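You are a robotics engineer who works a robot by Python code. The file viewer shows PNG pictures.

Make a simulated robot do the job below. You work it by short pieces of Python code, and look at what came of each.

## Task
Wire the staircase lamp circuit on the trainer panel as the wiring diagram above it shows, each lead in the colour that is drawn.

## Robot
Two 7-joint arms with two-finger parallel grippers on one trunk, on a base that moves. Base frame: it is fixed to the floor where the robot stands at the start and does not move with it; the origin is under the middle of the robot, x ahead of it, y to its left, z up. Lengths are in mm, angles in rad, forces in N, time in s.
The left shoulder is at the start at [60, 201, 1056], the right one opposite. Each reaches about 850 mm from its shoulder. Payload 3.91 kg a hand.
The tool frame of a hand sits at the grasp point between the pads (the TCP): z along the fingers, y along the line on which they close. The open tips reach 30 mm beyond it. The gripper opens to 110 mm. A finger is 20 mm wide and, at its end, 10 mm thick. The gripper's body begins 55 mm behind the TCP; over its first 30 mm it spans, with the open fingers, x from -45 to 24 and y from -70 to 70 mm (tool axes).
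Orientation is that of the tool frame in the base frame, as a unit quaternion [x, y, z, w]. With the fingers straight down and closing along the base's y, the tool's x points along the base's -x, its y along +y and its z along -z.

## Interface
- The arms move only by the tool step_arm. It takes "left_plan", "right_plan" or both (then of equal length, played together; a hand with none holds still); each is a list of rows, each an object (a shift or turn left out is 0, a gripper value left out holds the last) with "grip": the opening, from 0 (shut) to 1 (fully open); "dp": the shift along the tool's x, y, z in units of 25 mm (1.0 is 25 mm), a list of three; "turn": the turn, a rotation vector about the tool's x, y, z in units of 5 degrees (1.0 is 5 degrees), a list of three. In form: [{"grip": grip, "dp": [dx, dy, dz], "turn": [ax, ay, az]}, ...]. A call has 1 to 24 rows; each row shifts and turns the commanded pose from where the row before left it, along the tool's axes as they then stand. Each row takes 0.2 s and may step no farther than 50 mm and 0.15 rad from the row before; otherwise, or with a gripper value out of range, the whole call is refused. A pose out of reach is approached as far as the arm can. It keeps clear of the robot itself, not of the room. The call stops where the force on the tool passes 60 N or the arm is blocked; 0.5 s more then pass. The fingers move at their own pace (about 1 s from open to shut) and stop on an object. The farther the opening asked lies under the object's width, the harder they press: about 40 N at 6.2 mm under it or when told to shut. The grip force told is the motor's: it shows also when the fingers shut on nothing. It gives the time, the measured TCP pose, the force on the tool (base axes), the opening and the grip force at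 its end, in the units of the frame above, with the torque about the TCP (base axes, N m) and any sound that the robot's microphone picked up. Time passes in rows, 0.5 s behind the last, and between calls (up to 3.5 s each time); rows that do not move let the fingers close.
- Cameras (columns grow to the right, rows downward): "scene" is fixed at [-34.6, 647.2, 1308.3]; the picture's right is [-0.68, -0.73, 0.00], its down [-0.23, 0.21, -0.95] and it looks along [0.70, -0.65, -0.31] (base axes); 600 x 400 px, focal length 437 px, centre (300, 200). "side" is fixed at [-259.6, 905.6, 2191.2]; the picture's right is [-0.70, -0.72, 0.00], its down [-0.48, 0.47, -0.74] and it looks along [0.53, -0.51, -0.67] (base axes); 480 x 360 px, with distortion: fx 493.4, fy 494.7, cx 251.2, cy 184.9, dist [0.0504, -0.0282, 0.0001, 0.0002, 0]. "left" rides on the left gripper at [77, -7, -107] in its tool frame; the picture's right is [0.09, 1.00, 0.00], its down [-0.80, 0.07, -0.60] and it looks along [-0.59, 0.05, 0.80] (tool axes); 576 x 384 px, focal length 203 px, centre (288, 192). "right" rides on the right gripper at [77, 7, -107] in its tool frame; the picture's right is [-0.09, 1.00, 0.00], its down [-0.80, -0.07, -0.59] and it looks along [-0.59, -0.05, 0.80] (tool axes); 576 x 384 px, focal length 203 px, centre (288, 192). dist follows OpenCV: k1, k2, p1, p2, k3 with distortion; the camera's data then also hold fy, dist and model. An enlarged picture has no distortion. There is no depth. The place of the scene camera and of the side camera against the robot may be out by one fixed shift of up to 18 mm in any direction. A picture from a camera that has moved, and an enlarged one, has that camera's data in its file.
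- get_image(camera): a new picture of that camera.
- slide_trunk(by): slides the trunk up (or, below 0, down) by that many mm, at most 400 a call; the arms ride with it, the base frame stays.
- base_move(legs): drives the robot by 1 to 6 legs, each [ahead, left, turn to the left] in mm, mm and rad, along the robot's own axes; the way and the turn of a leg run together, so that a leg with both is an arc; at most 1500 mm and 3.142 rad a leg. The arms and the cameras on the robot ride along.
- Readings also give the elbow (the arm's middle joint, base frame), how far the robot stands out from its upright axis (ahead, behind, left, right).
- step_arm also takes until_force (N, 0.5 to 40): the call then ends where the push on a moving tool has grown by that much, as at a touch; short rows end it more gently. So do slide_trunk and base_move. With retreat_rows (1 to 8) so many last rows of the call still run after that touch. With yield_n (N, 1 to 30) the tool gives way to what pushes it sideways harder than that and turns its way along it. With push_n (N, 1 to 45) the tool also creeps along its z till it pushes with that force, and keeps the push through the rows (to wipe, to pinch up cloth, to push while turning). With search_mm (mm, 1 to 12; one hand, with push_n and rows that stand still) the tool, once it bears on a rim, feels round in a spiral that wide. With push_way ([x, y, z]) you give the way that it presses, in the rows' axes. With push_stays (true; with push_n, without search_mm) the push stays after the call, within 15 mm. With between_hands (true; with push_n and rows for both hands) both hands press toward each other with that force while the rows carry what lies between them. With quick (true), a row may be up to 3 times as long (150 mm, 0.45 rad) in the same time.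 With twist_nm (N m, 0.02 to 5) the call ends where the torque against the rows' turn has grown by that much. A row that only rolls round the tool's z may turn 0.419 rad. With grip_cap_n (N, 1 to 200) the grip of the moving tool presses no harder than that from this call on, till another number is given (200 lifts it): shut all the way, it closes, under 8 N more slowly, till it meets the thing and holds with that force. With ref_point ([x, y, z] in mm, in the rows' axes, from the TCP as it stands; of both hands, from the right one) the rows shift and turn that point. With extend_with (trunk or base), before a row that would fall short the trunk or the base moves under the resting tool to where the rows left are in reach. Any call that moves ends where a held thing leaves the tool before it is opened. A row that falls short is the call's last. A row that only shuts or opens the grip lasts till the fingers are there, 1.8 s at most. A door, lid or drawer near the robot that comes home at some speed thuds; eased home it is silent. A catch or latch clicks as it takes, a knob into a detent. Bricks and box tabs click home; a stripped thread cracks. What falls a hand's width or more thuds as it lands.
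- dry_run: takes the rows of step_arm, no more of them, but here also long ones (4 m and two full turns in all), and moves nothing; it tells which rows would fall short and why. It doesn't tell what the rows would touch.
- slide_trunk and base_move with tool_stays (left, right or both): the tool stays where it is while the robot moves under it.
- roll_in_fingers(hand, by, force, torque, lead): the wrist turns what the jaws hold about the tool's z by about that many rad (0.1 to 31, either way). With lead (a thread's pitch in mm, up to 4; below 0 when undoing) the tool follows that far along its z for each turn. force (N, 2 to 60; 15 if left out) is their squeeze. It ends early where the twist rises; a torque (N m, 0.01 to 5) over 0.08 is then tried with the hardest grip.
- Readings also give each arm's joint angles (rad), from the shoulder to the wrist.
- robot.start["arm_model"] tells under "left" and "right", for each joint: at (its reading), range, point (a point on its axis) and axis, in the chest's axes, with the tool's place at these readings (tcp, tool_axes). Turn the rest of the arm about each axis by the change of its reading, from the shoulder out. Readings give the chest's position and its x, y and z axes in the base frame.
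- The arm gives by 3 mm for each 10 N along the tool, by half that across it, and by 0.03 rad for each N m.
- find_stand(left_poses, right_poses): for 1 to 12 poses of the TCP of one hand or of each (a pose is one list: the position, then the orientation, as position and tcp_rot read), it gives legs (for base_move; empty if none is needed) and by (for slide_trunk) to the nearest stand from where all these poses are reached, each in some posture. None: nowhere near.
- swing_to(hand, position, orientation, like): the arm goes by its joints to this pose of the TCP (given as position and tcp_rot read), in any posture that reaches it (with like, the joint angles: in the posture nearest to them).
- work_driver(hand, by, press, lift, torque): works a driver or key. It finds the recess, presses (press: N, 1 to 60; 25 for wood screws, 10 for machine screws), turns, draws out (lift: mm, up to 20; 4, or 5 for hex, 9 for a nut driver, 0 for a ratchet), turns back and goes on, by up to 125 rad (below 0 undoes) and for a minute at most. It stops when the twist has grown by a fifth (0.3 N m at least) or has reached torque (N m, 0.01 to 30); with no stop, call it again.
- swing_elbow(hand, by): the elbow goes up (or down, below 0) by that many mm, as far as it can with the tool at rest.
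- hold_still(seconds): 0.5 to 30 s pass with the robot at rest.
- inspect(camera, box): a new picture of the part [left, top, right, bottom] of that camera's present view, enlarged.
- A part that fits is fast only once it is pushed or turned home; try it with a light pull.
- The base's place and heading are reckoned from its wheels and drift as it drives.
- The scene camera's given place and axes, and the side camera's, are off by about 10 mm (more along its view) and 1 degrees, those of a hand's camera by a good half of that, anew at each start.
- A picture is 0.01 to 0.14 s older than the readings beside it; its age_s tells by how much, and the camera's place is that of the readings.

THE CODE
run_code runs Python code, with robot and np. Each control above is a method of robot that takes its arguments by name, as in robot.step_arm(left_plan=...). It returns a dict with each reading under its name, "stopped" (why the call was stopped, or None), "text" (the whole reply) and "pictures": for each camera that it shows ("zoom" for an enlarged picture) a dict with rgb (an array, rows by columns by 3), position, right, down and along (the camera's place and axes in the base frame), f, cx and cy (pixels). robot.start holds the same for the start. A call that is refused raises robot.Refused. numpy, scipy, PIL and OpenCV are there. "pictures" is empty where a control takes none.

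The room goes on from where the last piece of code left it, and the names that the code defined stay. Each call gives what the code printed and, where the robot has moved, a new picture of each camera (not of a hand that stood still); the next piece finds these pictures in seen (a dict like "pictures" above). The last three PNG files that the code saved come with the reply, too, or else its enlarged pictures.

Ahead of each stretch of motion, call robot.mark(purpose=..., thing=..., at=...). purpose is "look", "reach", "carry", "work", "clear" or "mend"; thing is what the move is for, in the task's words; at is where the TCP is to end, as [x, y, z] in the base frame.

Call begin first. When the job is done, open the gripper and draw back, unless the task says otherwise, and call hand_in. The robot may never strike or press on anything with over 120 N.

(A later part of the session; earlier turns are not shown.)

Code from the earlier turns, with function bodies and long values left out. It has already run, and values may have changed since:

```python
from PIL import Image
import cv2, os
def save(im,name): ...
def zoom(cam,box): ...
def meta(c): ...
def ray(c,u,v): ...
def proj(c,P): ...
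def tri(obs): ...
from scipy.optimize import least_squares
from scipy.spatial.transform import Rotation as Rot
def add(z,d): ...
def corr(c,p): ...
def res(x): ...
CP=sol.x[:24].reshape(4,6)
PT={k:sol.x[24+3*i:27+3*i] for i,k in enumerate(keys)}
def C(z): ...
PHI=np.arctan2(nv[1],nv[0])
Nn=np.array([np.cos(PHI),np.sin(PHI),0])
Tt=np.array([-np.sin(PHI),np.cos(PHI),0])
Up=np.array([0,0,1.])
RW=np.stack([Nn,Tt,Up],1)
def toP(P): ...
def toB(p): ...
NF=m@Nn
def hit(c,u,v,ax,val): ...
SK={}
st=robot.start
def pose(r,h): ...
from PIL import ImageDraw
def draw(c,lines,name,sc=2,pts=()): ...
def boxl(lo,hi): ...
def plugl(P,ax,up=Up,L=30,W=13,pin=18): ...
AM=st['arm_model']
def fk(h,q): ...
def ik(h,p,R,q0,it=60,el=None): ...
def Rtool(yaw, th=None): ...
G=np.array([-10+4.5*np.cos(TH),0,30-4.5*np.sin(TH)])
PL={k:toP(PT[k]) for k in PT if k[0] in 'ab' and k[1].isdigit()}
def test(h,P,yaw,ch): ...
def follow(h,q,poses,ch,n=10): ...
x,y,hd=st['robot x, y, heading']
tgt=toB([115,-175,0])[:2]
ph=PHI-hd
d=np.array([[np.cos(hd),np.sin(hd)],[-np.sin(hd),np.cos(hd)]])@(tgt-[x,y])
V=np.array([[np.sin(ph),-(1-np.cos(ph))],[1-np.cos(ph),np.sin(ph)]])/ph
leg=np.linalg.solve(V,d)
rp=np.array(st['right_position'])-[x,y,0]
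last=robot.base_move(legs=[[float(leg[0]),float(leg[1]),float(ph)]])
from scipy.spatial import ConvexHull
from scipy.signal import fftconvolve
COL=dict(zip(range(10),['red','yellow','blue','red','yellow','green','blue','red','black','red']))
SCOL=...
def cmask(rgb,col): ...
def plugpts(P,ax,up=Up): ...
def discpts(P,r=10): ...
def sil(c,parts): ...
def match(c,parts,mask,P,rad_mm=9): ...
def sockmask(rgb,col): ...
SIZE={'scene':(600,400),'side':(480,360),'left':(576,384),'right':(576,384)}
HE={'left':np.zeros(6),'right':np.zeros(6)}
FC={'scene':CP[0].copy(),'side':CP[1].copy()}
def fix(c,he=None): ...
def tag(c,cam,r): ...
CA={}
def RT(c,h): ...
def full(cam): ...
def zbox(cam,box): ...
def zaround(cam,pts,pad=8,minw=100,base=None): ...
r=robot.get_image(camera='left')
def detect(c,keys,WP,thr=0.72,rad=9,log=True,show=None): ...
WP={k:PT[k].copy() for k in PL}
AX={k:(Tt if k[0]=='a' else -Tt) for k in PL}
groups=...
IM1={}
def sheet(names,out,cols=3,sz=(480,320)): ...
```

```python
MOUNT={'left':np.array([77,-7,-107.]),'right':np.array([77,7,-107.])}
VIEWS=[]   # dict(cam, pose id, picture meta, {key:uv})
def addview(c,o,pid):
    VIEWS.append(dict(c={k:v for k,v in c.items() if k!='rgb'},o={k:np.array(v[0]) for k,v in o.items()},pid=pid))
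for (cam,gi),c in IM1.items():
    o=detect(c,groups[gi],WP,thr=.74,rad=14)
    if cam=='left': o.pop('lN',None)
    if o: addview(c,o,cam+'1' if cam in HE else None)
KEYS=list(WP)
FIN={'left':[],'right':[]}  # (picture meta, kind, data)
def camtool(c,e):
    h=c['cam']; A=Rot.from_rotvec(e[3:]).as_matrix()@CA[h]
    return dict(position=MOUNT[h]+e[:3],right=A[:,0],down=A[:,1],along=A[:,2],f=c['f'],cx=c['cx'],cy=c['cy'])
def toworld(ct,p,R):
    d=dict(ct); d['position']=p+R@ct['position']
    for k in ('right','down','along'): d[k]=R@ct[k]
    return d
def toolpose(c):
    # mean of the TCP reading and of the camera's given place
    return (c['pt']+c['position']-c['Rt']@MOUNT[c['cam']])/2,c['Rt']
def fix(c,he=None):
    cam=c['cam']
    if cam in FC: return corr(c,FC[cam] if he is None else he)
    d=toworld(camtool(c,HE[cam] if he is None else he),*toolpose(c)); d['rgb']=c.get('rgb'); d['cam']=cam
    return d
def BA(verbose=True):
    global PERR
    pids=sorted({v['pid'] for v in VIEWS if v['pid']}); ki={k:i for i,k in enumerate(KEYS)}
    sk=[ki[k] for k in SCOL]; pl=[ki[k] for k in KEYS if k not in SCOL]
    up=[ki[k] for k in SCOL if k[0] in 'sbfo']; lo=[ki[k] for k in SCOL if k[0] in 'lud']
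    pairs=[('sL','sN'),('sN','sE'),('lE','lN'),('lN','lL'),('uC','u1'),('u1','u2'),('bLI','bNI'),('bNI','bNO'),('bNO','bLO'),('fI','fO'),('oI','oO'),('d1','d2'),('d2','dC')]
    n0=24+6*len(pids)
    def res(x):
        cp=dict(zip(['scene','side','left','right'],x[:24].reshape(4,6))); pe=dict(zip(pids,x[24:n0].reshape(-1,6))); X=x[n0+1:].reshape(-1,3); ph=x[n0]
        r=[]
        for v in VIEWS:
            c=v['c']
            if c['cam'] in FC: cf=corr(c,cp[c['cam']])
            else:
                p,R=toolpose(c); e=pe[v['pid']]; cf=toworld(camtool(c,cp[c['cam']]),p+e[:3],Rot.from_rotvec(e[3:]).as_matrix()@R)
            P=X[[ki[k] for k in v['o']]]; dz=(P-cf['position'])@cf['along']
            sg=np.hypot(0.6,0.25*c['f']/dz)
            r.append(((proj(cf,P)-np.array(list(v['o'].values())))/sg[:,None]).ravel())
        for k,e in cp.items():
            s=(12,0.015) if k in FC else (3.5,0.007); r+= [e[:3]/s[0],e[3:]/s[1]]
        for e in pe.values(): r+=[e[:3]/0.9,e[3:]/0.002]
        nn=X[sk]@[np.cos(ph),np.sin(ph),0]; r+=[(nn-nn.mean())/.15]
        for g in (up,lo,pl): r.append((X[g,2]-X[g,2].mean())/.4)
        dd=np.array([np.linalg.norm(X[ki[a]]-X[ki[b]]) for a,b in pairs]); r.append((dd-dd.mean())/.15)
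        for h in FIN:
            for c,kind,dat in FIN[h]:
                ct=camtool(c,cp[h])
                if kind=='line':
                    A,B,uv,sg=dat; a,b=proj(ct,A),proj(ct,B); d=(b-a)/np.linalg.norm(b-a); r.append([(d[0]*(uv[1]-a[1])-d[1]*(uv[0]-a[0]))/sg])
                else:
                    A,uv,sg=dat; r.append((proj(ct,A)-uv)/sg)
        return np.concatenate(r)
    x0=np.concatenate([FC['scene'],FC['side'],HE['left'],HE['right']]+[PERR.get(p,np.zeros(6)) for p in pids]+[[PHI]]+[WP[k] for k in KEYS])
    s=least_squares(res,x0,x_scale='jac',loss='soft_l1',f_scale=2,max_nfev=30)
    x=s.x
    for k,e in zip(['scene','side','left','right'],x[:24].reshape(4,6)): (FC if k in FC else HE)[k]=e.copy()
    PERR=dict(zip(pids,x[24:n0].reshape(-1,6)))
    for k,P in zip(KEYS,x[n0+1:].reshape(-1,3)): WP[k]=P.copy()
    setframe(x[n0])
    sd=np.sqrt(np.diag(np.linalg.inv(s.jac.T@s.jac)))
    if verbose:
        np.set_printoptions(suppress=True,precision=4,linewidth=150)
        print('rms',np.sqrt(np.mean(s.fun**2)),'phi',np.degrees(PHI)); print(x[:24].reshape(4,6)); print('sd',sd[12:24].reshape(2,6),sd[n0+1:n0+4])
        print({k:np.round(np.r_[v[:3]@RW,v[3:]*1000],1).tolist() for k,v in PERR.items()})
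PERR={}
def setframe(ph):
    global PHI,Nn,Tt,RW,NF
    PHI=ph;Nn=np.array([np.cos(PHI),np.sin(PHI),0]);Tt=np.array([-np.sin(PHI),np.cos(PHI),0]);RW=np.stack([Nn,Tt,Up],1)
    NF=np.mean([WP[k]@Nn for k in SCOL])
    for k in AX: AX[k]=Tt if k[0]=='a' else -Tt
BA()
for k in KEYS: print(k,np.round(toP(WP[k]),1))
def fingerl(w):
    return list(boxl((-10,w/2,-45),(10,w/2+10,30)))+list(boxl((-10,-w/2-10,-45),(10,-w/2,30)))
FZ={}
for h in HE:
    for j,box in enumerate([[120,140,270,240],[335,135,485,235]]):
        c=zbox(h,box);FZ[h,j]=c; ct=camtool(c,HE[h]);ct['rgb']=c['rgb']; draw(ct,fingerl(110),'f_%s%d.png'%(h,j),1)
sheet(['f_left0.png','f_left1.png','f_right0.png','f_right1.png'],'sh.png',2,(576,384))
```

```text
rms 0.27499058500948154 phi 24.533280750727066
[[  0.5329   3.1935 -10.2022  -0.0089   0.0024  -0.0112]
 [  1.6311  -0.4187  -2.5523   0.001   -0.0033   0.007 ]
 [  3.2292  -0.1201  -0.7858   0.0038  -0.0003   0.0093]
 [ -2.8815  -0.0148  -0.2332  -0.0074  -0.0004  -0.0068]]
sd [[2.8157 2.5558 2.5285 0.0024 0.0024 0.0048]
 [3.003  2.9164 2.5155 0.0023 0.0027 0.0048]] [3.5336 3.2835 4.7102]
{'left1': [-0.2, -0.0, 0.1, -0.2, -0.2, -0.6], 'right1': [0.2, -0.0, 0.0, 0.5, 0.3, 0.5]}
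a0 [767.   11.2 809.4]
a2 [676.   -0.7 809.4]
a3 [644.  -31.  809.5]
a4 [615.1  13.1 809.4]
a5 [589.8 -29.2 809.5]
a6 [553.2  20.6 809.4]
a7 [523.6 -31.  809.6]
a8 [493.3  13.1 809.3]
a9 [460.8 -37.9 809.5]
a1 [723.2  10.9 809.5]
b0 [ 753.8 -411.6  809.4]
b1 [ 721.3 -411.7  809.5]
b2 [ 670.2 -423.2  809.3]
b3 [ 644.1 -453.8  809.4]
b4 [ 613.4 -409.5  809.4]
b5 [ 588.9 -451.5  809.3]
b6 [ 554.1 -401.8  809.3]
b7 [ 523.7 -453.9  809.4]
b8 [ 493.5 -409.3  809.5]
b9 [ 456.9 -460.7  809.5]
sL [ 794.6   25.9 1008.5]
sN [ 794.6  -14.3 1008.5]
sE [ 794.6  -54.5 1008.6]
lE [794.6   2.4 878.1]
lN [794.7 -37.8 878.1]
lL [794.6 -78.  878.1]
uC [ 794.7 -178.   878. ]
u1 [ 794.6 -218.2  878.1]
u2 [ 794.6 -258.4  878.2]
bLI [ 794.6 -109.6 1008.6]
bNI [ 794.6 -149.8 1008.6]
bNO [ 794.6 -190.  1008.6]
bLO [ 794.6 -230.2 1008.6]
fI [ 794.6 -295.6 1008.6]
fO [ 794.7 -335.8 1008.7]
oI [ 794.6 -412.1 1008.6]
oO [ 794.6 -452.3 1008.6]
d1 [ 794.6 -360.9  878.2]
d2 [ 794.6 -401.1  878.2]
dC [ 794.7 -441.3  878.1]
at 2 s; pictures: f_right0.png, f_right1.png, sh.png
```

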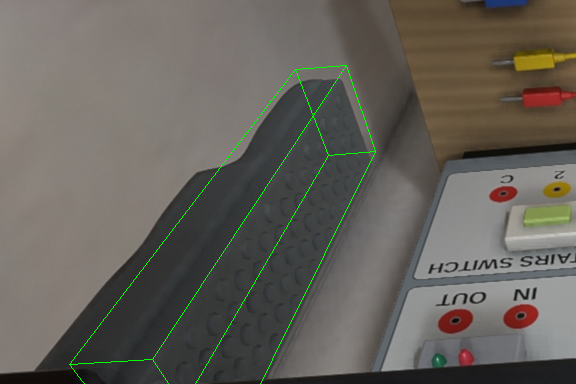

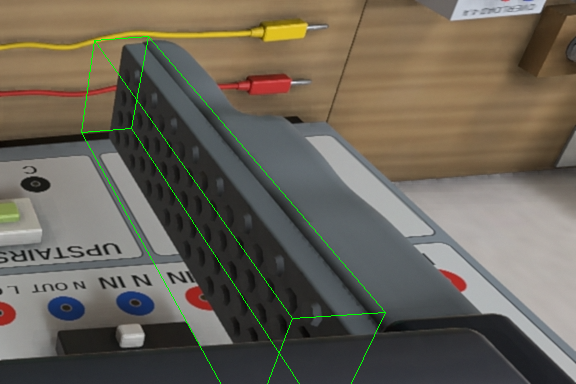

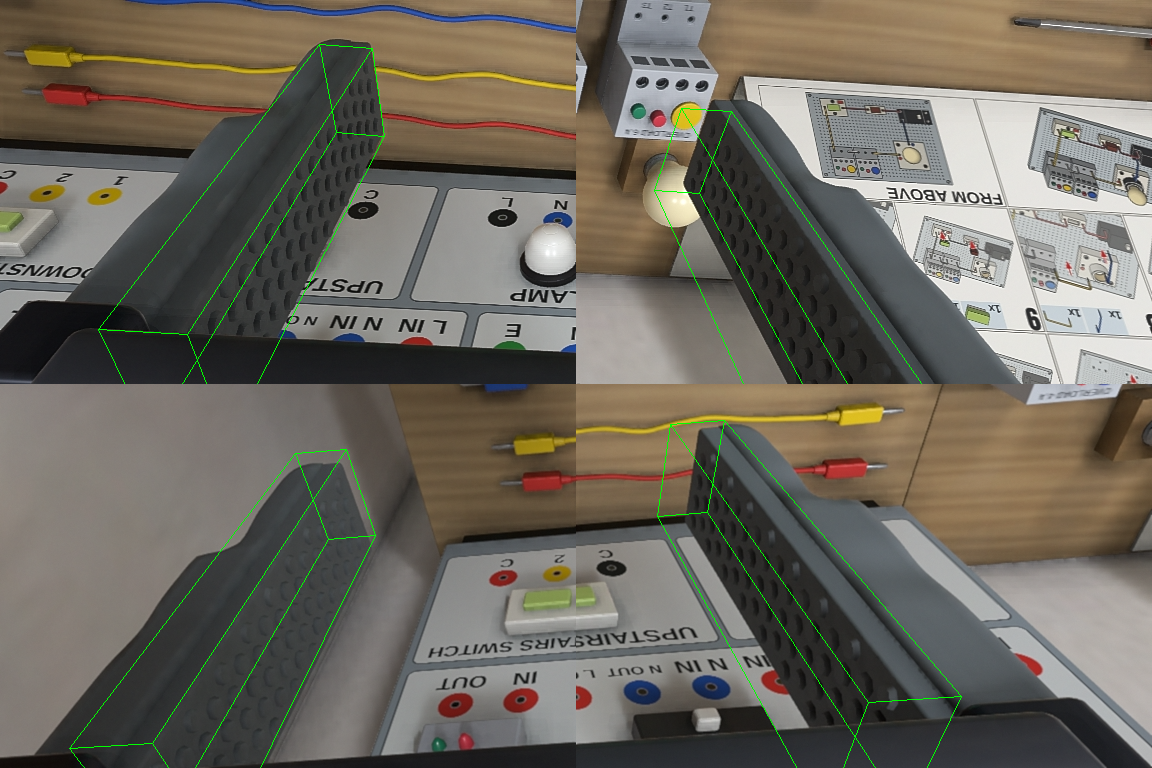

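```python
def grid(c,name,sc=1,gam=0.7):
    a=(255*(c['rgb']/255.)**gam).astype(np.uint8); im=Image.fromarray(a); im=im.resize((im.width*sc,im.height*sc),Image.BICUBIC); im.save(name)
for h,bx in (('left',[[165,145,261,209],[345,150,441,214]]),('right',[[160,150,256,214],[345,140,441,204]])):
    for j,box in enumerate(bx):
        FZ[h,j]=zbox(h,box); grid(FZ[h,j],'f_%s%d.png'%(h,j))
sheet(['f_left0.png','f_left1.png','f_right0.png','f_right1.png'],'sh.png',2,(576,384))
SC={}
for h,pp in (('left',[(153,247),(222,250),(385,258),(449,260)]),('right',[(130,263),(197,260),(371,247),(447,244)])):
    for j,(u,v) in enumerate(pp):
        SC[h,j]=zbox(h,[u-48,v-32,u+48,v+32]); Image.fromarray(SC[h,j]['rgb'][92:292,188:388].astype(np.uint8)).save('s_%s%d.png'%(h,j))
sheet(['s_%s%d.png'%(h,j) for h in HE for j in range(4)],'sh2.png',4,(200,200))
Image.open('sh.png').save('sh3.png')
```

```text
at 2 s; pictures: s_right3.png, sh2.png, sh3.png
```

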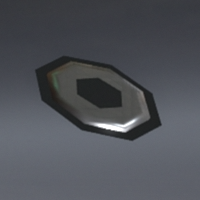

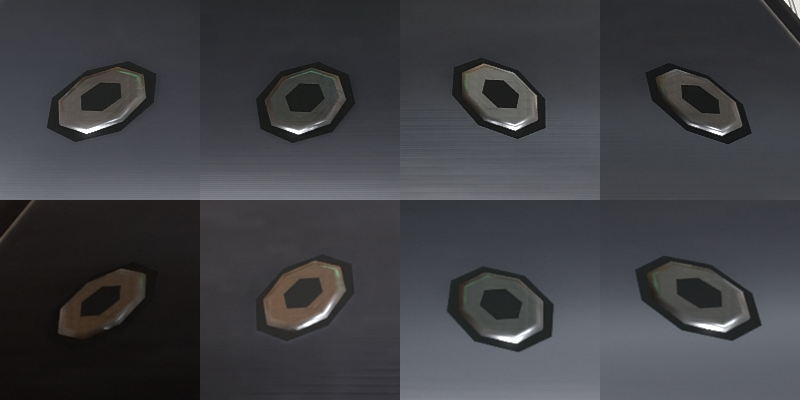

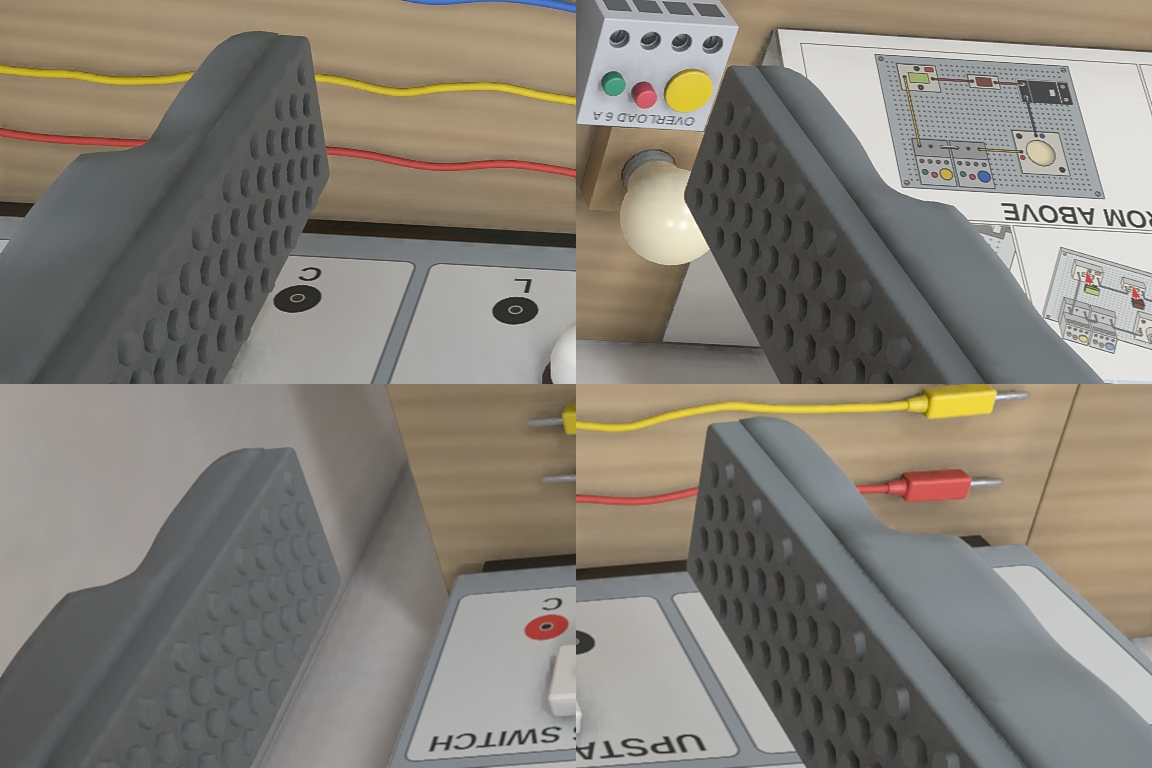

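```python
FP={('left',0):[(308,37),(330,174),(222,383)],('left',1):[(151,67),(108,199),(205,383)],('right',0):[(294,64),(341,198),(251,383)],('right',1):[(132,40),(111,184),(213,383)]}
SP={'left':[(100,97),(104,97),(101,94),(101,99)],'right':[(100,100),(103,96),(100,103),(100,93)]}
SH=np.array([9.7,.4,29.7,24,42,22,-67.])
def handres(h,e,sh):
    r=[]
    for j,s in ((0,-1),(1,1)):
        ct=camtool(FZ[h,j],e); y=s*(55+sh[1]); U,Lo,E=[np.array(p)+.5 for p in FP[h,j]]
        r+=list((proj(ct,[sh[0],y,sh[2]])-U)/2.5)+list((proj(ct,[-sh[0],y,sh[2]])-Lo)/2.5)
        a,b=proj(ct,[-sh[0],y,sh[2]]),proj(ct,[-sh[0],y,-20]); d=(b-a)/np.linalg.norm(b-a); r.append((d[0]*(E[1]-a[1])-d[1]*(E[0]-a[0]))/2)
    for j,y in enumerate([-sh[4],-sh[5],sh[5],sh[4]]):
        r+=list((proj(camtool(SC[h,j],e),[sh[3],y,sh[6]])-np.array(SP[h][j])-[188.5,92.5])/1.5)
    return r
def BA(verbose=True):
    global PERR,SH
    pids=sorted({v['pid'] for v in VIEWS if v['pid']}); ki={k:i for i,k in enumerate(KEYS)}
    sk=[ki[k] for k in SCOL]; pl=[ki[k] for k in KEYS if k not in SCOL]
    up=[ki[k] for k in SCOL if k[0] in 'sbfo']; lo=[ki[k] for k in SCOL if k[0] in 'lud']
    pairs=[('sL','sN'),('sN','sE'),('lE','lN'),('lN','lL'),('uC','u1'),('u1','u2'),('bLI','bNI'),('bNI','bNO'),('bNO','bLO'),('fI','fO'),('oI','oO'),('d1','d2'),('d2','dC')]
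    n0=31+6*len(pids)
    def res(x):
        cp=dict(zip(['scene','side','left','right'],x[:24].reshape(4,6))); sh=x[24:31]; pe=dict(zip(pids,x[31:n0].reshape(-1,6))); X=x[n0+1:].reshape(-1,3); ph=x[n0]
        r=[]
        for v in VIEWS:
            c=v['c']
            if c['cam'] in FC: cf=corr(c,cp[c['cam']])
            else:
                p,R=toolpose(c); e=pe[v['pid']]; cf=toworld(camtool(c,cp[c['cam']]),p+e[:3],Rot.from_rotvec(e[3:]).as_matrix()@R)
            P=X[[ki[k] for k in v['o']]]; dz=(P-cf['position'])@cf['along']
            sg=np.hypot(0.5,0.2*c['f']/dz)
            r.append(((proj(cf,P)-np.array(list(v['o'].values())))/sg[:,None]).ravel())
        for k,e in cp.items():
            s=(12,0.015) if k in FC else (3.5,0.007); r+= [e[:3]/s[0],e[3:]/s[1]]
        for e in pe.values(): r+=[e[:3]/0.9,e[3:]/0.002]
        nn=X[sk]@[np.cos(ph),np.sin(ph),0]; r+=[(nn-nn.mean())/.15]
        for g in (up,lo,pl): r.append((X[g,2]-X[g,2].mean())/.3)
        dd=np.array([np.linalg.norm(X[ki[a]]-X[ki[b]]) for a,b in pairs]); r.append((dd-40)/.1); r.append([(X[up,2].mean()-X[lo,2].mean()-130)/.1])
        for h in HE: r.append(handres(h,cp[h],sh))
        r.append((sh[:4]-[9.7,.4,29.7,24])/[.3,.4,.3,2])
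        return np.concatenate(r)
    x0=np.concatenate([FC['scene'],FC['side'],HE['left'],HE['right'],SH]+[PERR.get(p,np.zeros(6)) for p in pids]+[[PHI]]+[WP[k] for k in KEYS])
    s=least_squares(res,x0,x_scale='jac',loss='soft_l1',f_scale=2,max_nfev=40)
    x=s.x; SH=x[24:31].copy()
    for k,e in zip(['scene','side','left','right'],x[:24].reshape(4,6)): (FC if k in FC else HE)[k]=e.copy()
    PERR=dict(zip(pids,x[31:n0].reshape(-1,6)))
    for k,P in zip(KEYS,x[n0+1:].reshape(-1,3)): WP[k]=P.copy()
    setframe(x[n0])
    sd=np.sqrt(np.diag(np.linalg.inv(s.jac.T@s.jac)))
    if verbose:
        print('rms',np.sqrt(np.mean(s.fun**2)),'phi',np.degrees(PHI),'NF',NF); print(x[:24].reshape(4,6),SH); print('sd',sd[12:24].reshape(2,6),sd[n0+1:n0+4])
        print({k:np.round(np.r_[v[:3]@RW,v[3:]*1000],1).tolist() for k,v in PERR.items()})
        print([np.round(handres(h,HE[h],SH),1) for h in HE])
BA()
for k in KEYS: print(k,np.round(toP(WP[k]),1),end='; ')
print(); print('chest',toP(last['chest position']),'elbows',toP(last['left_elbow']),toP(last['right_elbow']))
```

```text
rms 0.5069502576872482 phi 23.934342437363007 NF 797.469385833949
[[ 11.3019   5.9029 -15.1714  -0.0087   0.0022  -0.0214]
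 [ 15.5179   3.1557 -10.3203   0.0014  -0.0035  -0.0031]
 [ -0.7958  -1.8068   3.3838   0.0032  -0.0009   0.0195]
 [ -4.1334  -1.3477   5.7427  -0.0077   0.       0.0044]] [  9.6849   0.8895  29.6307  23.7742  46.2252  25.3515 -64.48  ]
sd [[0.6516 0.2686 1.1237 0.0012 0.0019 0.0015]
 [0.6258 0.1876 1.1056 0.001  0.002  0.0014]] [1.1309 0.9909 1.4962]
{'left1': [-0.2, -0.3, -0.7, -0.5, 0.2, -0.6], 'right1': [0.0, 0.3, 0.8, 0.7, 0.2, 1.5]}
[array([ 0.3,  0.1,  0. ,  0.8,  0.6,  0.3, -0.4, -0.7, -0.8, -0.9, -0.3, -0.5,  0.3,  0.2, -0.1, -0.1,  0.2,  0.3]), array([-0.5, -0.1,  0. , -0.2, -0.2, -0.7,  0.5, -1. ,  0.8,  5.9, -0.2,  0.6,  0.2, -2. ,  0.7,  0.8, -0.7,  0.1])]
a0 [769.9  14.1 806.2]; a2 [679.2   2.3 806.3]; a3 [647.3 -28.  806.3]; a4 [618.6  16.  806.3]; a5 [593.3 -26.1 806.3]; a6 [556.9  23.5 806.3]; a7 [527.4 -28.  806.4]; a8 [497.2  16.  806.2]; a9 [464.8 -34.9 806.4]; a1 [726.3  13.9 806.3]; b0 [ 756.8 -407.1  806.3]; b1 [ 724.4 -407.2  806.3]; b2 [ 673.5 -418.7  806.2]; b3 [ 647.6 -449.2  806.2]; b4 [ 617.  -405.   806.3]; b5 [ 592.5 -446.8  806.2]; b6 [ 557.9 -397.4  806.1]; b7 [ 527.6 -449.3  806.2]; b8 [ 497.5 -404.9  806.4]; b9 [ 461.  -456.1  806.3]; sL [ 797.5   28.6 1004.7]; sN [ 797.5  -11.4 1004.7]; sE [ 797.4  -51.4 1004.7]; lE [797.5   5.3 874.7]; lN [797.5 -34.7 874.7]; lL [797.5 -74.8 874.7]; uC [ 797.5 -174.4  874.6]; u1 [ 797.4 -214.5  874.7]; u2 [ 797.4 -254.5  874.8]; bLI [ 797.5 -106.4 1004.7]; bNI [ 797.5 -146.4 1004.7]; bNO [ 797.5 -186.4 1004.7]; bLO [ 797.5 -226.5 1004.7]; fI [ 797.5 -291.6 1004.8]; fO [ 797.5 -331.6 1004.8]; oI [ 797.5 -407.7 1004.8]; oO [ 797.5 -447.6 1004.7]; d1 [ 797.5 -356.6  874.8]; d2 [ 797.5 -396.6  874.8]; dC [ 797.5 -436.6  874.7]; 
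chest [ 121.665  -177.9609 1055.1   ] elbows [ 229.1236  122.807  1376.2   ] [ 278.4286 -455.307  1368.4   ]
at 2 s; pictures: none, as the robot has not moved
```

```python
ct=camtool(dict(seen['left'],cam='left'),HE['left'])
for uv in [(110,243),(97,277),(472,256),(501,298),(105,288),(510,308)]:
    o,d=ray(ct,*uv); print(uv,np.round(o+d*(23.5-o[0])/d[0],1))
R0=np.array([[0,0,1],[0,-1,0],[1,0,0.]]).T
THD=33.
def Rpar(v): return RW@Rot.from_euler('ZXY',[v[3],v[5],v[4]],degrees=True).as_matrix()@R0
def tcp_of(v):
    R=Rpar(v); return RW@np.array(v[:3],float)-R@G,R
def par_of(p,R,h):
    y,ro,th=Rot.from_matrix(RW.T@R@R0.T).as_euler('ZXY',degrees=True)
    if h=='left' and y<-120: y+=360
    if h=='right' and y>120: y-=360
    return np.r_[toP(p+R@G),y,th,ro]
def meas(h,r=None):
    r=last if r is None else r
    p,R=pose(r,h); return p,R.as_matrix()
def cur(h): return par_of(*meas(h),h)
def V6(P,yaw=0,th=THD,roll=0): return np.r_[np.array(P,float)[:3],yaw,th,roll]
def path(ws,v=42,w=0.135,ramp=2.5,blend=0.45):
    ws=[np.array(x,float) for x in ws]; pts=[ws[0]]
    for i in range(1,len(ws)-1):
        a=ws[i]+(ws[i-1]-ws[i])*blend; b=ws[i]+(ws[i+1]-ws[i])*blend
        pts+=[pts[-1]+(a-pts[-1])*s for s in np.linspace(0,1,10)[1:]]
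        pts+=[(1-s)**2*a+2*s*(1-s)*ws[i]+s*s*b for s in np.linspace(0,1,16)[1:]]
    e=pts[-1]; pts+=[e+(ws[-1]-e)*s for s in np.linspace(0,1,20)[1:]]
    pts=np.array(pts); T=[tcp_of(x) for x in pts]
    ds=[max(np.linalg.norm(b[0]-a[0])/v,Rot.from_matrix(a[1].T@b[1]).magnitude()/w,1e-6) for a,b in zip(T,T[1:])]
    s=np.r_[0,np.cumsum(ds)]; n=max(1,int(np.ceil(s[-1]+ramp-0.5)))
    k=np.arange(n)+.5; sp=np.minimum(1,np.minimum(k,n-k)/max(ramp,1e-3)); u=np.cumsum(sp)/sp.sum()*s[-1]
    return [np.array([np.interp(x,s,pts[:,j]) for j in range(6)]) for x in u]
def rows_of(start,vs,grips=None):
    p,R=start; rows=[]
    for i,v_ in enumerate(vs):
        p2,R2=tcp_of(v_)
        row=dict(dp=(R.T@(p2-p)/25).round(4).tolist(),turn=(Rot.from_matrix(R.T@R2).as_rotvec()/np.radians(5)).round(4).tolist())
        if grips is not None and grips[i] is not None: row['grip']=float(grips[i])
        rows.append(row); p,R=p2,R2
    return rows
def plan(h,ws,grip=None,gat=0,delay=0,**kw):
    vs=path([cur(h)]+list(ws),**kw); vs=[cur(h)]*delay+vs
    gr=None if grip is None else [grip/110 if i>=gat else None for i in range(len(vs))]
    return dict(vs=vs,rows=rows_of(meas(h),vs,gr))
def pack(pl):
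    n=max(len(p['rows']) for p in pl.values())
    return {h+'_plan':p['rows']+[dict(dp=[0,0,0])]*(n-len(p['rows'])) for h,p in pl.items()}
def show(r=None):
    r=last if r is None else r
    print('t',r['clock'],'stopped',r['stopped'],'chest z',r['chest position'][2])
    for h in HE: print(' ',h,np.round(par_of(*meas(h,r),h),1),'F',np.round(toP(r[h+'_wrist_force']),1),'T',np.round(toP(r[h+'_wrist_torque']),2),'w',r[h+'_gripper_width'],r[h+'_gripper_force'],'el',np.round(toP(r[h+'_elbow'])),'q',np.round(r[h+'_joint angles'],2))
    extra=[l for l in r['text'].split('\n') if not l.startswith(('clock','left_','right_','trunk travel','robot x','stands out','chest ','at '))]
    if extra: print('  ',extra)
def run(pl,**kw):
    global last
    a=pack(pl); n=len(next(iter(a.values())))
    for i in range(0,n,24):
        last=robot.step_arm(**{k:v[i:i+24] for k,v in a.items()},**kw)
        if last['stopped']: break
    show(); return last
def dry(pl):
    a=pack(pl); r=robot.dry_run(**{k:v[:24] for k,v in a.items()}); print(len(next(iter(a.values()))),'rows:',r['text']); return r
def mark(purpose,thing,v): robot.mark(purpose=purpose,thing=thing,at=tcp_of(v)[0].round().tolist())
def PP(k): return toP(WP[k])
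# clearance of the hand's outline against the panel and its parts
def handpts(w):
    o=[]
    def bx(lo,hi,n=4):
        g=np.meshgrid(*[np.linspace(a,b,n) for a,b in zip(lo,hi)]); o.append(np.stack([x.ravel() for x in g],1))
    for s in (-1,1): bx((-10,s*w/2,0),(10,s*(w/2+10),30)); bx((-10,s*w/2,-55),(10,s*(w/2+15),0))
    bx((-24,-56,-106),(24,56,-55),5); bx((-45,-30,-100),(0,30,-55)); bx((75,-22,-148),(113,22,-106)); bx((-40,-40,-240),(40,40,-106))
    return np.vstack(o)
def obst():
    t=lambda k:PP(k)[1]; zl=PP('lN')[2]; zu=PP('sN')[2]
    return {'panel':((NF,-500,800),(NF+90,62,1110)),'bulb':((NF-39,t('lN')-17,zl+33),(NF,t('lN')+17,zl+68)),
     'upsw':((NF-17,t('u1')-25,zl+31),(NF,t('u1')+25,zl+68)),'dnsw':((NF-17,t('d2')-25,zl+31),(NF,t('d2')+25,zl+68)),
     'brk':((NF-22,-200,zu+31),(NF,-132,zu+67)),'fuse':((NF-22,-332,zu+38),(NF,-290,zu+62)),'ovl':((NF-32,-455,zu+31),(NF,-400,zu+70)),'ind':((NF-14,-22,zu+40),(NF,0,zu+62)),
     'relay':((625,85,800),(700,145,875)),'bench':((435,-500,770),(900,400,800.3)),'wall':((0,-700,0),(900,-575,2000))}
def clear(vs,w,lim=25):
    H=handpts(w); out={}
    for i,v_ in enumerate(vs):
        p,R=tcp_of(v_); X=toP(H@R.T+p)
        for k,(lo,hi) in obst().items():
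            d=np.linalg.norm(np.maximum(0,np.maximum(np.array(lo)-X,X-np.array(hi))),axis=1).min()
            if d<lim and d<out.get(k,(1e9,))[0]: out[k]=(round(float(d),1),i)
    return out
print(cur('left'),cur('right'))
gR=V6(PP('b0'),-65); preR=gR+[-14,10,45,0,0,0]
hovL=V6([700,25,930],62)
pl={'right':plan('right',[V6([690,-385,980],-85,45),preR],grip=32,gat=4),'left':plan('left',[hovL],grip=32,gat=4)}
dry(pl); print(clear(pl['right']['vs'],32),clear([gR],32),clear(pl['left']['vs'],32))
```

```text
(110, 243) [ 23.5 -59.5 -63.7]
(97, 277) [ 23.5 -55.3 -74.6]
(472, 256) [ 23.5  55.6 -62.3]
(501, 298) [ 23.5  53.5 -76. ]
(105, 288) [ 23.5 -51.3 -77.4]
(510, 308) [ 23.5  53.8 -78.6]
[ 527.9277   14.9068 1190.5267  179.9669   89.7757   -0.0475] [ 550.4041 -311.891  1213.4242 -180.2808   89.7523    0.0652]
19 rows: every row is in reach
{'dnsw': (24.9, 16)} {'panel': (12.2, 0), 'bench': (1.5, 0)} {}
at 2 s; pictures: scene, side
```

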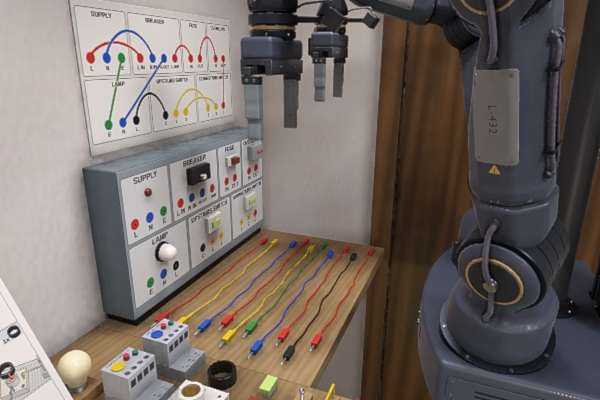

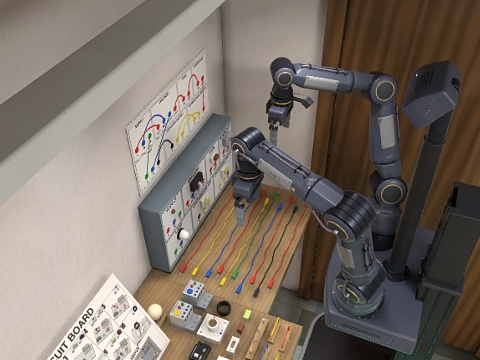

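```python
mark('reach','red lead (overload OUT to downstairs switch C)',gR)
run(pl); print(preR,hovL)
```

```text
t 6.9 stopped None chest z 1055.2
  left [699.   24.7 930.5  62.   33.1  -0.3] F [ 0.3 -0.1  0.5] T [-0.01 -0.05 -0.01] w 32.4 0.1 el [ 428.   -6. 1278.] q [-0.39  0.93 -0.04  1.58 -1.44  1.3  -0.82]
  right [ 741.  -396.   854.3  -64.9   33.2    0.2] F [0.  0.5 0.9] T [ 0.    0.01 -0.04] w 32.3 0.1 el [ 477. -357. 1208.] q [-0.24  1.16  0.02  1.35 -1.53  1.3  -0.8 ]
   ["left joints allow a turn about the tool's z of: [2.094, -3.84]", "right joints allow a turn about the tool's z of: [3.84, -2.094]"]
[ 742.844  -397.0703  851.2658  -65.       33.        0.    ] [700.  25. 930.  62.  33.   0.]
at 7 s; pictures: scene, right, left, side
```

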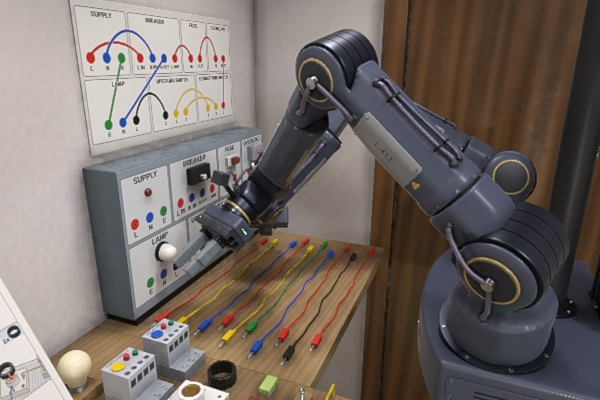

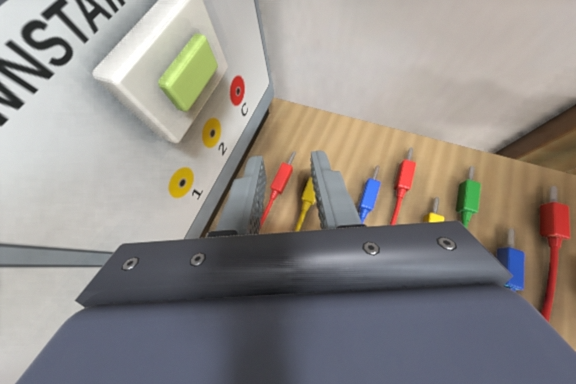

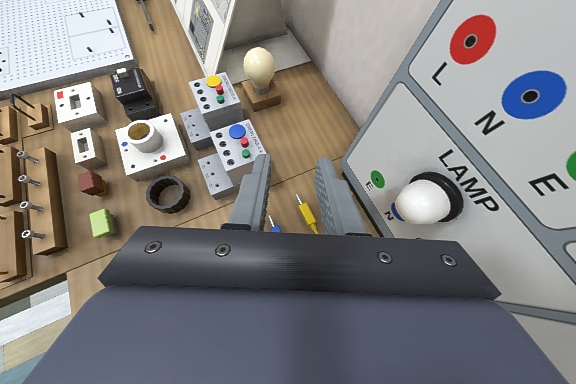

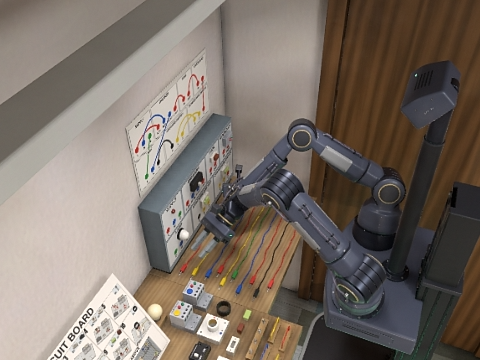

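```python
def look(h,keys,pid,thr=.8,rad=8,add=True,name='lk'):
    b=full(h); bf=fix(b); res={}; names=[]
    for k in keys:
        P=WP[k]; q=proj(bf,P)
        if (P-bf['position'])@bf['along']<30 or not(8<q[0]<568 and 8<q[1]<235): continue
        pts=np.vstack(discpts(P,16) if k in SCOL else [P+np.array(d)*24 for d in np.vstack([np.eye(3),-np.eye(3)])])
        c=zaround(h,pts,3,96,base=b); fn='%s_%s_%s.png'%(name,h,k)
        o=detect(c,[k],WP,thr=.3,rad=rad,show=fn); names.append(fn)
        if k in o:
            sc=c['f']/((P-bf['position'])@bf['along'])
            print(h,k,round(o[k][1],2),np.round((o[k][0]-proj(fix(c),P))/sc,1))
            if o[k][1]>thr:
                res[k]=(c,o[k][0])
                if add: addview(c,o,pid)
    if names: sheet(names,'%s_%s.png'%(name,h),4,(288,192))
    return res
look('right',['dC','d2','d1','b0','b2','b3','b5','b7'],'r2')
look('left',['sL','sN','lE','a1'],'l2')
BA()
for k in ['a0','a1','b0','b1','sL','dC']: print(k,np.round(PP(k),1),end='; ')
c=zaround('scene',[tcp_of(hovL)[0]+d for d in ([0,0,130],[0,0,-60],[0,-150,0])],20)
for f in ('lk_left.png','lk_right.png'): Image.open(f).save(f)
save(c['rgb'],'z.png')
```

```text
right dC 0.86 [-0.6 -1.5]
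right d2 0.88 [-0.7 -1.4]
right d1 0.88 [-0.9 -1.2]
right b0 0.91 [-0.4 -1.1]
right b2 0.84 [-0.2 -1.3]
right b3 0.91 [-0.1 -1.1]
right b5 0.7 [ 0.4 -1.2]
right b7 0.92 [-0.  -0.9]
left sL 0.86 [ 1.9 -0.9]
left sN 0.86 [ 2.2 -0.6]
left lE 0.92 [ 1.3 -0.4]
left a1 0.93 [ 1.1 -0.5]
rms 0.49423267401164356 phi 23.92093481295423 NF 798.0001953907288
[[ 11.8865   5.9979 -14.7123  -0.0086   0.002   -0.0217]
 [ 15.8924   3.1275  -9.7044   0.0016  -0.0037  -0.0034]
 [ -0.753   -1.7767   3.4535   0.0033  -0.0018   0.0197]
 [ -4.0957  -1.3684   5.7997  -0.0078  -0.0007   0.0043]] [  9.6777   0.8558  29.5615  23.8649  46.15    25.3101 -64.5179]
sd [[0.5328 0.2435 0.8654 0.0011 0.0016 0.0013]
 [0.5125 0.1699 0.8506 0.001  0.0017 0.0012]] [0.734  0.6462 1.1081]
{'l2': [-0.3, 0.1, -0.3, -0.5, -0.1, 0.2], 'left1': [0.1, -0.4, -0.3, -0.8, 0.3, -0.8], 'r2': [-0.2, 0.3, -0.4, -0.2, 0.4, 0.1], 'right1': [0.2, 0.0, 1.4, 0.6, 0.3, 1.1]}
[array([ 0.3,  0. ,  0.1,  0.7,  0.6,  0.4, -0.4, -0.7, -0.9, -0.9, -0.3, -0.6,  0.2,  0.2, -0.1, -0.1,  0.2,  0.3]), array([-0.5, -0.2,  0. , -0.3, -0.2, -0.7,  0.5, -1. ,  0.7,  5.9, -0.2,  0.6,  0.2, -2. ,  0.7,  0.8, -0.7,  0.1])]
a0 [770.5  14.  806.8]; a1 [726.9  13.8 806.9]; b0 [ 757.3 -407.2  806.8]; b1 [ 725.  -407.4  806.9]; sL [ 798.    28.4 1005.3]; dC [ 798.  -436.8  875.3];
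at 7 s; pictures: lk_left.png, lk_right.png, z.png
```

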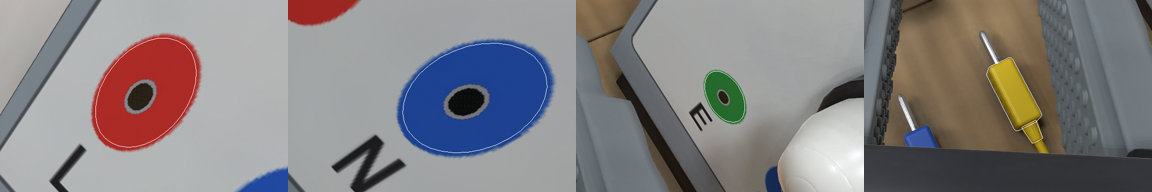

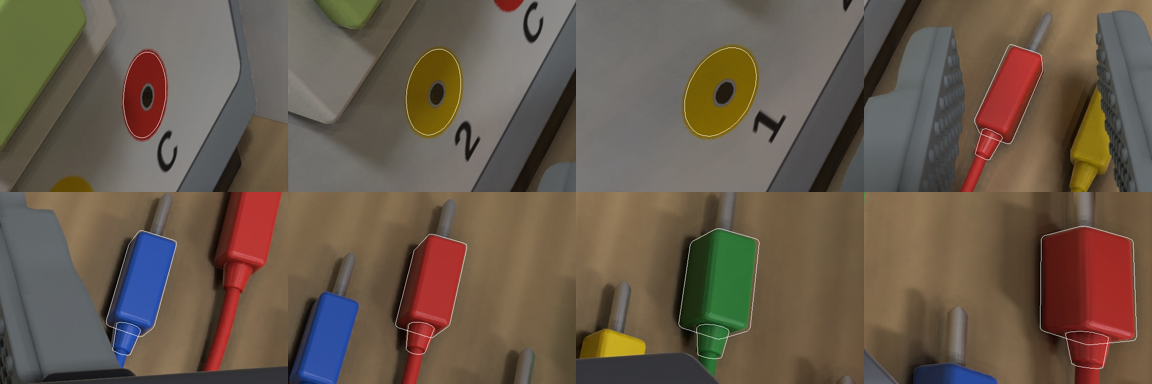

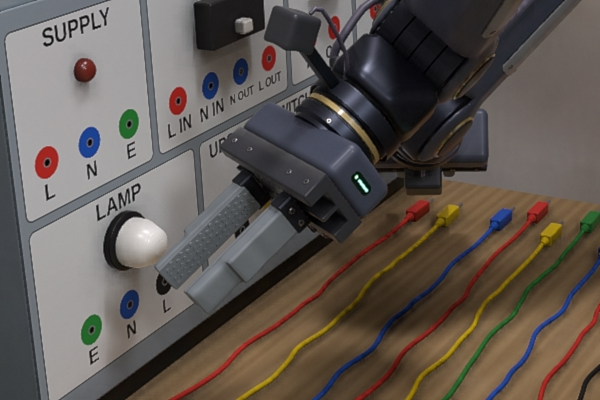

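```python
def discpts(P,r=10.7):
    a=np.linspace(0,2*np.pi,32,endpoint=False)
    return [np.array(P)+np.outer(np.cos(a),Tt)*r+np.outer(np.sin(a),Up)*r]
EST={}
def meas(h,r=None):
    if r is None and h in EST: return EST[h]
    r=last if r is None else r
    p,R=pose(r,h); return p,R.as_matrix()
def run(pl,**kw):
    global last
    a=pack(pl); n=len(next(iter(a.values())))
    for i in range(0,n,24):
        last=robot.step_arm(**{k:v[i:i+24] for k,v in a.items()},**kw)
        if last['stopped']: break
    for h in pl: EST.pop(h,None)
    show(); return last
def show(r=None):
    r=last if r is None else r
    print('t',r['clock'],'stopped',r['stopped'],'chest z',r['chest position'][2])
    for h in HE: print(' ',h,np.round(par_of(*meas(h,r),h),1),'F',np.round(toP(r[h+'_wrist_force']),1),'T',np.round(toP(r[h+'_wrist_torque']),2),'w',r[h+'_gripper_width'],r[h+'_gripper_force'],'el',np.round(toP(r[h+'_elbow'])),'q',np.round(r[h+'_joint angles'],2))
    extra=[l for l in r['text'].split('\n') if not l.startswith(('clock','left_','right_','trunk travel','robot x','stands out','chest ','at ','left joints','right joints'))]
    if extra: print('  ',extra)
v=[v for v in VIEWS if v['pid']=='r2'][0]; p,R=toolpose(v['c']); e=PERR['r2']; EST['right']=(p+e[:3],Rot.from_rotvec(e[3:]).as_matrix()@R)
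print(cur('right'))
gR=V6(PP('b0')+[1.3,0.6,-0.5],-65)
p1=plan('right',[gR+[0,0,22,0,0,0],gR],grip=27,v=10,ramp=1.5)
print(len(p1['rows']),clear(p1['vs'],27))
run({'right':p1},until_force=6)
print(gR)
```

```text
[ 741.3262 -394.4621  853.1529  -64.8082   33.193     0.3121]
7 {'panel': (10.9, 4), 'bench': (1.5, 6)}
t 9.6 stopped None chest z 1055.4
  left [699.1  24.8 930.3  62.   33.1  -0.3] F [0.4 0.4 0.2] T [-0.01  0.01 -0.02] w 32.4 0.0 el [ 428.   -6. 1278.] q [-0.39  0.93 -0.04  1.58 -1.44  1.3  -0.82]
  right [ 760.6 -407.5  807.5  -65.    32.8   -0. ] F [ 0.2 -0.8  0.9] T [0.   0.01 0.01] w 26.5 0.2 el [ 498. -354. 1165.] q [-0.19  1.29  0.    1.23 -1.58  1.26 -0.79]
[ 758.6302 -406.6016  806.3473  -65.       33.        0.    ]
at 10 s; pictures: scene, right, side
```

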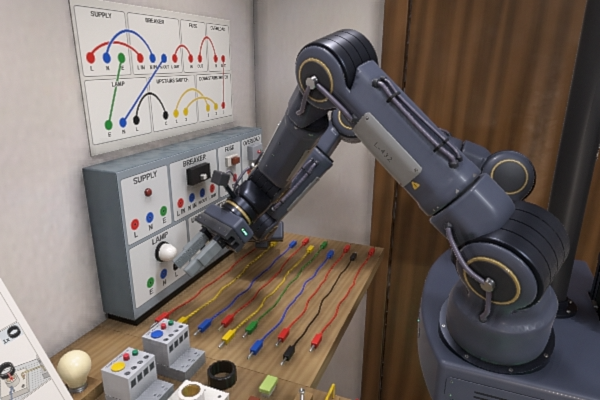

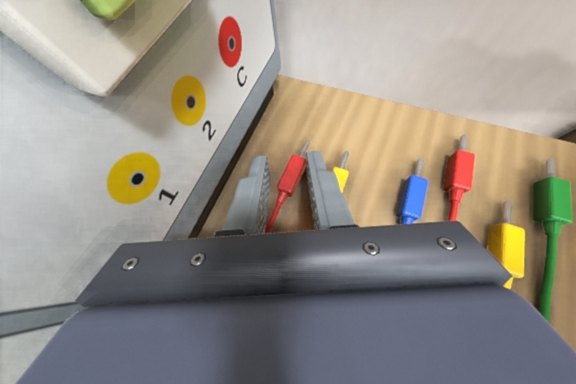

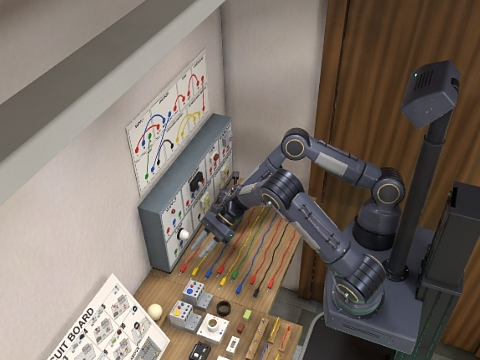

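```python
look('right',['dC','d2','d1','b0','b2','b3'],'r3')
BA()
def estfrom(h,pid):
    v=[v for v in VIEWS if v['pid']==pid][0]; p,R=toolpose(v['c']); e=PERR[pid]; EST[h]=(p+e[:3],Rot.from_rotvec(e[3:]).as_matrix()@R); print('est',h,np.round(cur(h),1))
estfrom('right','r3'); print(PP('b0'))
c=zbox('right',[235,130,355,210]); save(c['rgb'],'z.png')
c=zaround('scene',[WP['b0']],30); save(c['rgb'],'z2.png')
```

```text
right dC 0.97 [-0.6  0.3]
right d2 0.96 [-0.5  0.1]
right d1 0.96 [-0.5 -0. ]
right b0 0.84 [-1.   0.1]
right b2 0.72 [-0.3 -0.6]
right b3 0.92 [-1.1  0.3]
rms 0.48859993085984504 phi 23.927694958469953 NF 798.230224041794
[[ 11.9265   6.0953 -14.906   -0.0085   0.0019  -0.0216]
 [ 15.8475   3.2175  -9.785    0.0016  -0.0038  -0.0033]
 [ -0.826   -1.7769   3.5742   0.0033  -0.0018   0.0196]
 [ -4.1658  -1.3869   5.9128  -0.0078  -0.0006   0.0041]] [  9.672    0.806   29.5633  23.8342  46.1143  25.2905 -64.428 ]
sd [[0.5053 0.2416 0.8041 0.0011 0.0016 0.0013]
 [0.4858 0.1643 0.7895 0.001  0.0016 0.0012]] [0.7013 0.5904 1.0205]
{'l2': [-0.1, 0.1, -0.4, -0.4, -0.1, 0.2], 'left1': [0.2, -0.4, -0.4, -0.7, 0.2, -0.7], 'r2': [0.1, 0.4, -0.5, -0.0, 0.4, -0.1], 'r3': [-0.6, -0.1, 0.2, -0.6, 0.0, 0.7], 'right1': [0.3, 0.0, 1.3, 0.7, 0.1, 1.0]}
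[array([ 0.3,  0. ,  0. ,  0.7,  0.6,  0.4, -0.4, -0.7, -0.9, -0.9, -0.3, -0.6,  0.3,  0.2, -0.1, -0.1,  0.2,  0.3]), array([-0.5, -0.2, -0. , -0.3, -0.2, -0.7,  0.6, -1. ,  0.8,  5.8, -0.2,  0.6,  0.2, -2.1,  0.7,  0.9, -0.8,  0.2])]
est right [ 760.  -407.2  806.7  -64.9   32.8    0.1]
[ 757.6367 -407.2463  806.5999]
at 10 s; pictures: lk_right.png, z.png, z2.png
```

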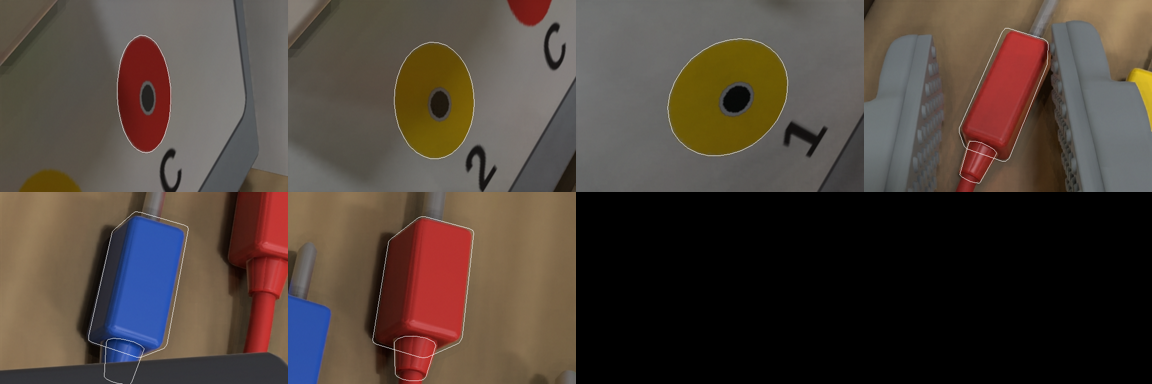

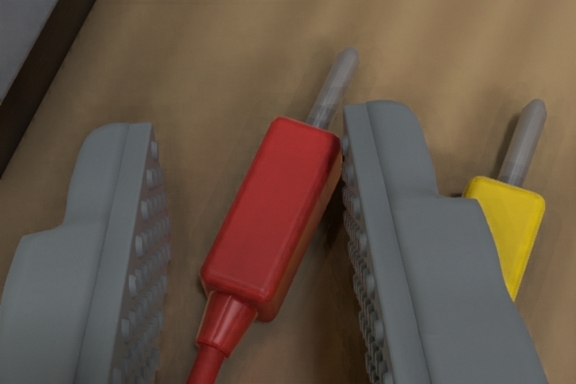

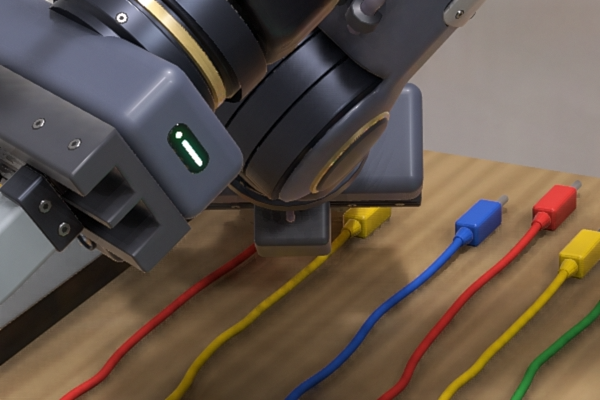

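```python
def grip(h,w,**kw):
    global last
    last=robot.step_arm(**{h+'_plan':[dict(grip=w/110)]},**kw); show()
grip('right',0)
c=zbox('right',[235,130,355,210]); save(c['rgb'],'z.png')
```

```text
t 10.4 stopped None chest z 1055.4
  left [699.   24.7 930.3  62.   33.1  -0.3] F [-0.3 -0.1  0. ] T [-0.01 -0.04 -0.02] w 32.4 0.0 el [ 428.   -6. 1278.] q [-0.39  0.93 -0.04  1.58 -1.44  1.3  -0.82]
  right [ 760.6 -407.9  807.7  -64.9   32.8   -0.1] F [0.2 0.1 0.2] T [-0.01  0.   -0.02] w 10.6 39.7 el [ 498. -354. 1165.] q [-0.19  1.29  0.    1.23 -1.58  1.26 -0.8 ]
at 10 s; pictures: scene, right, side, z.png
```

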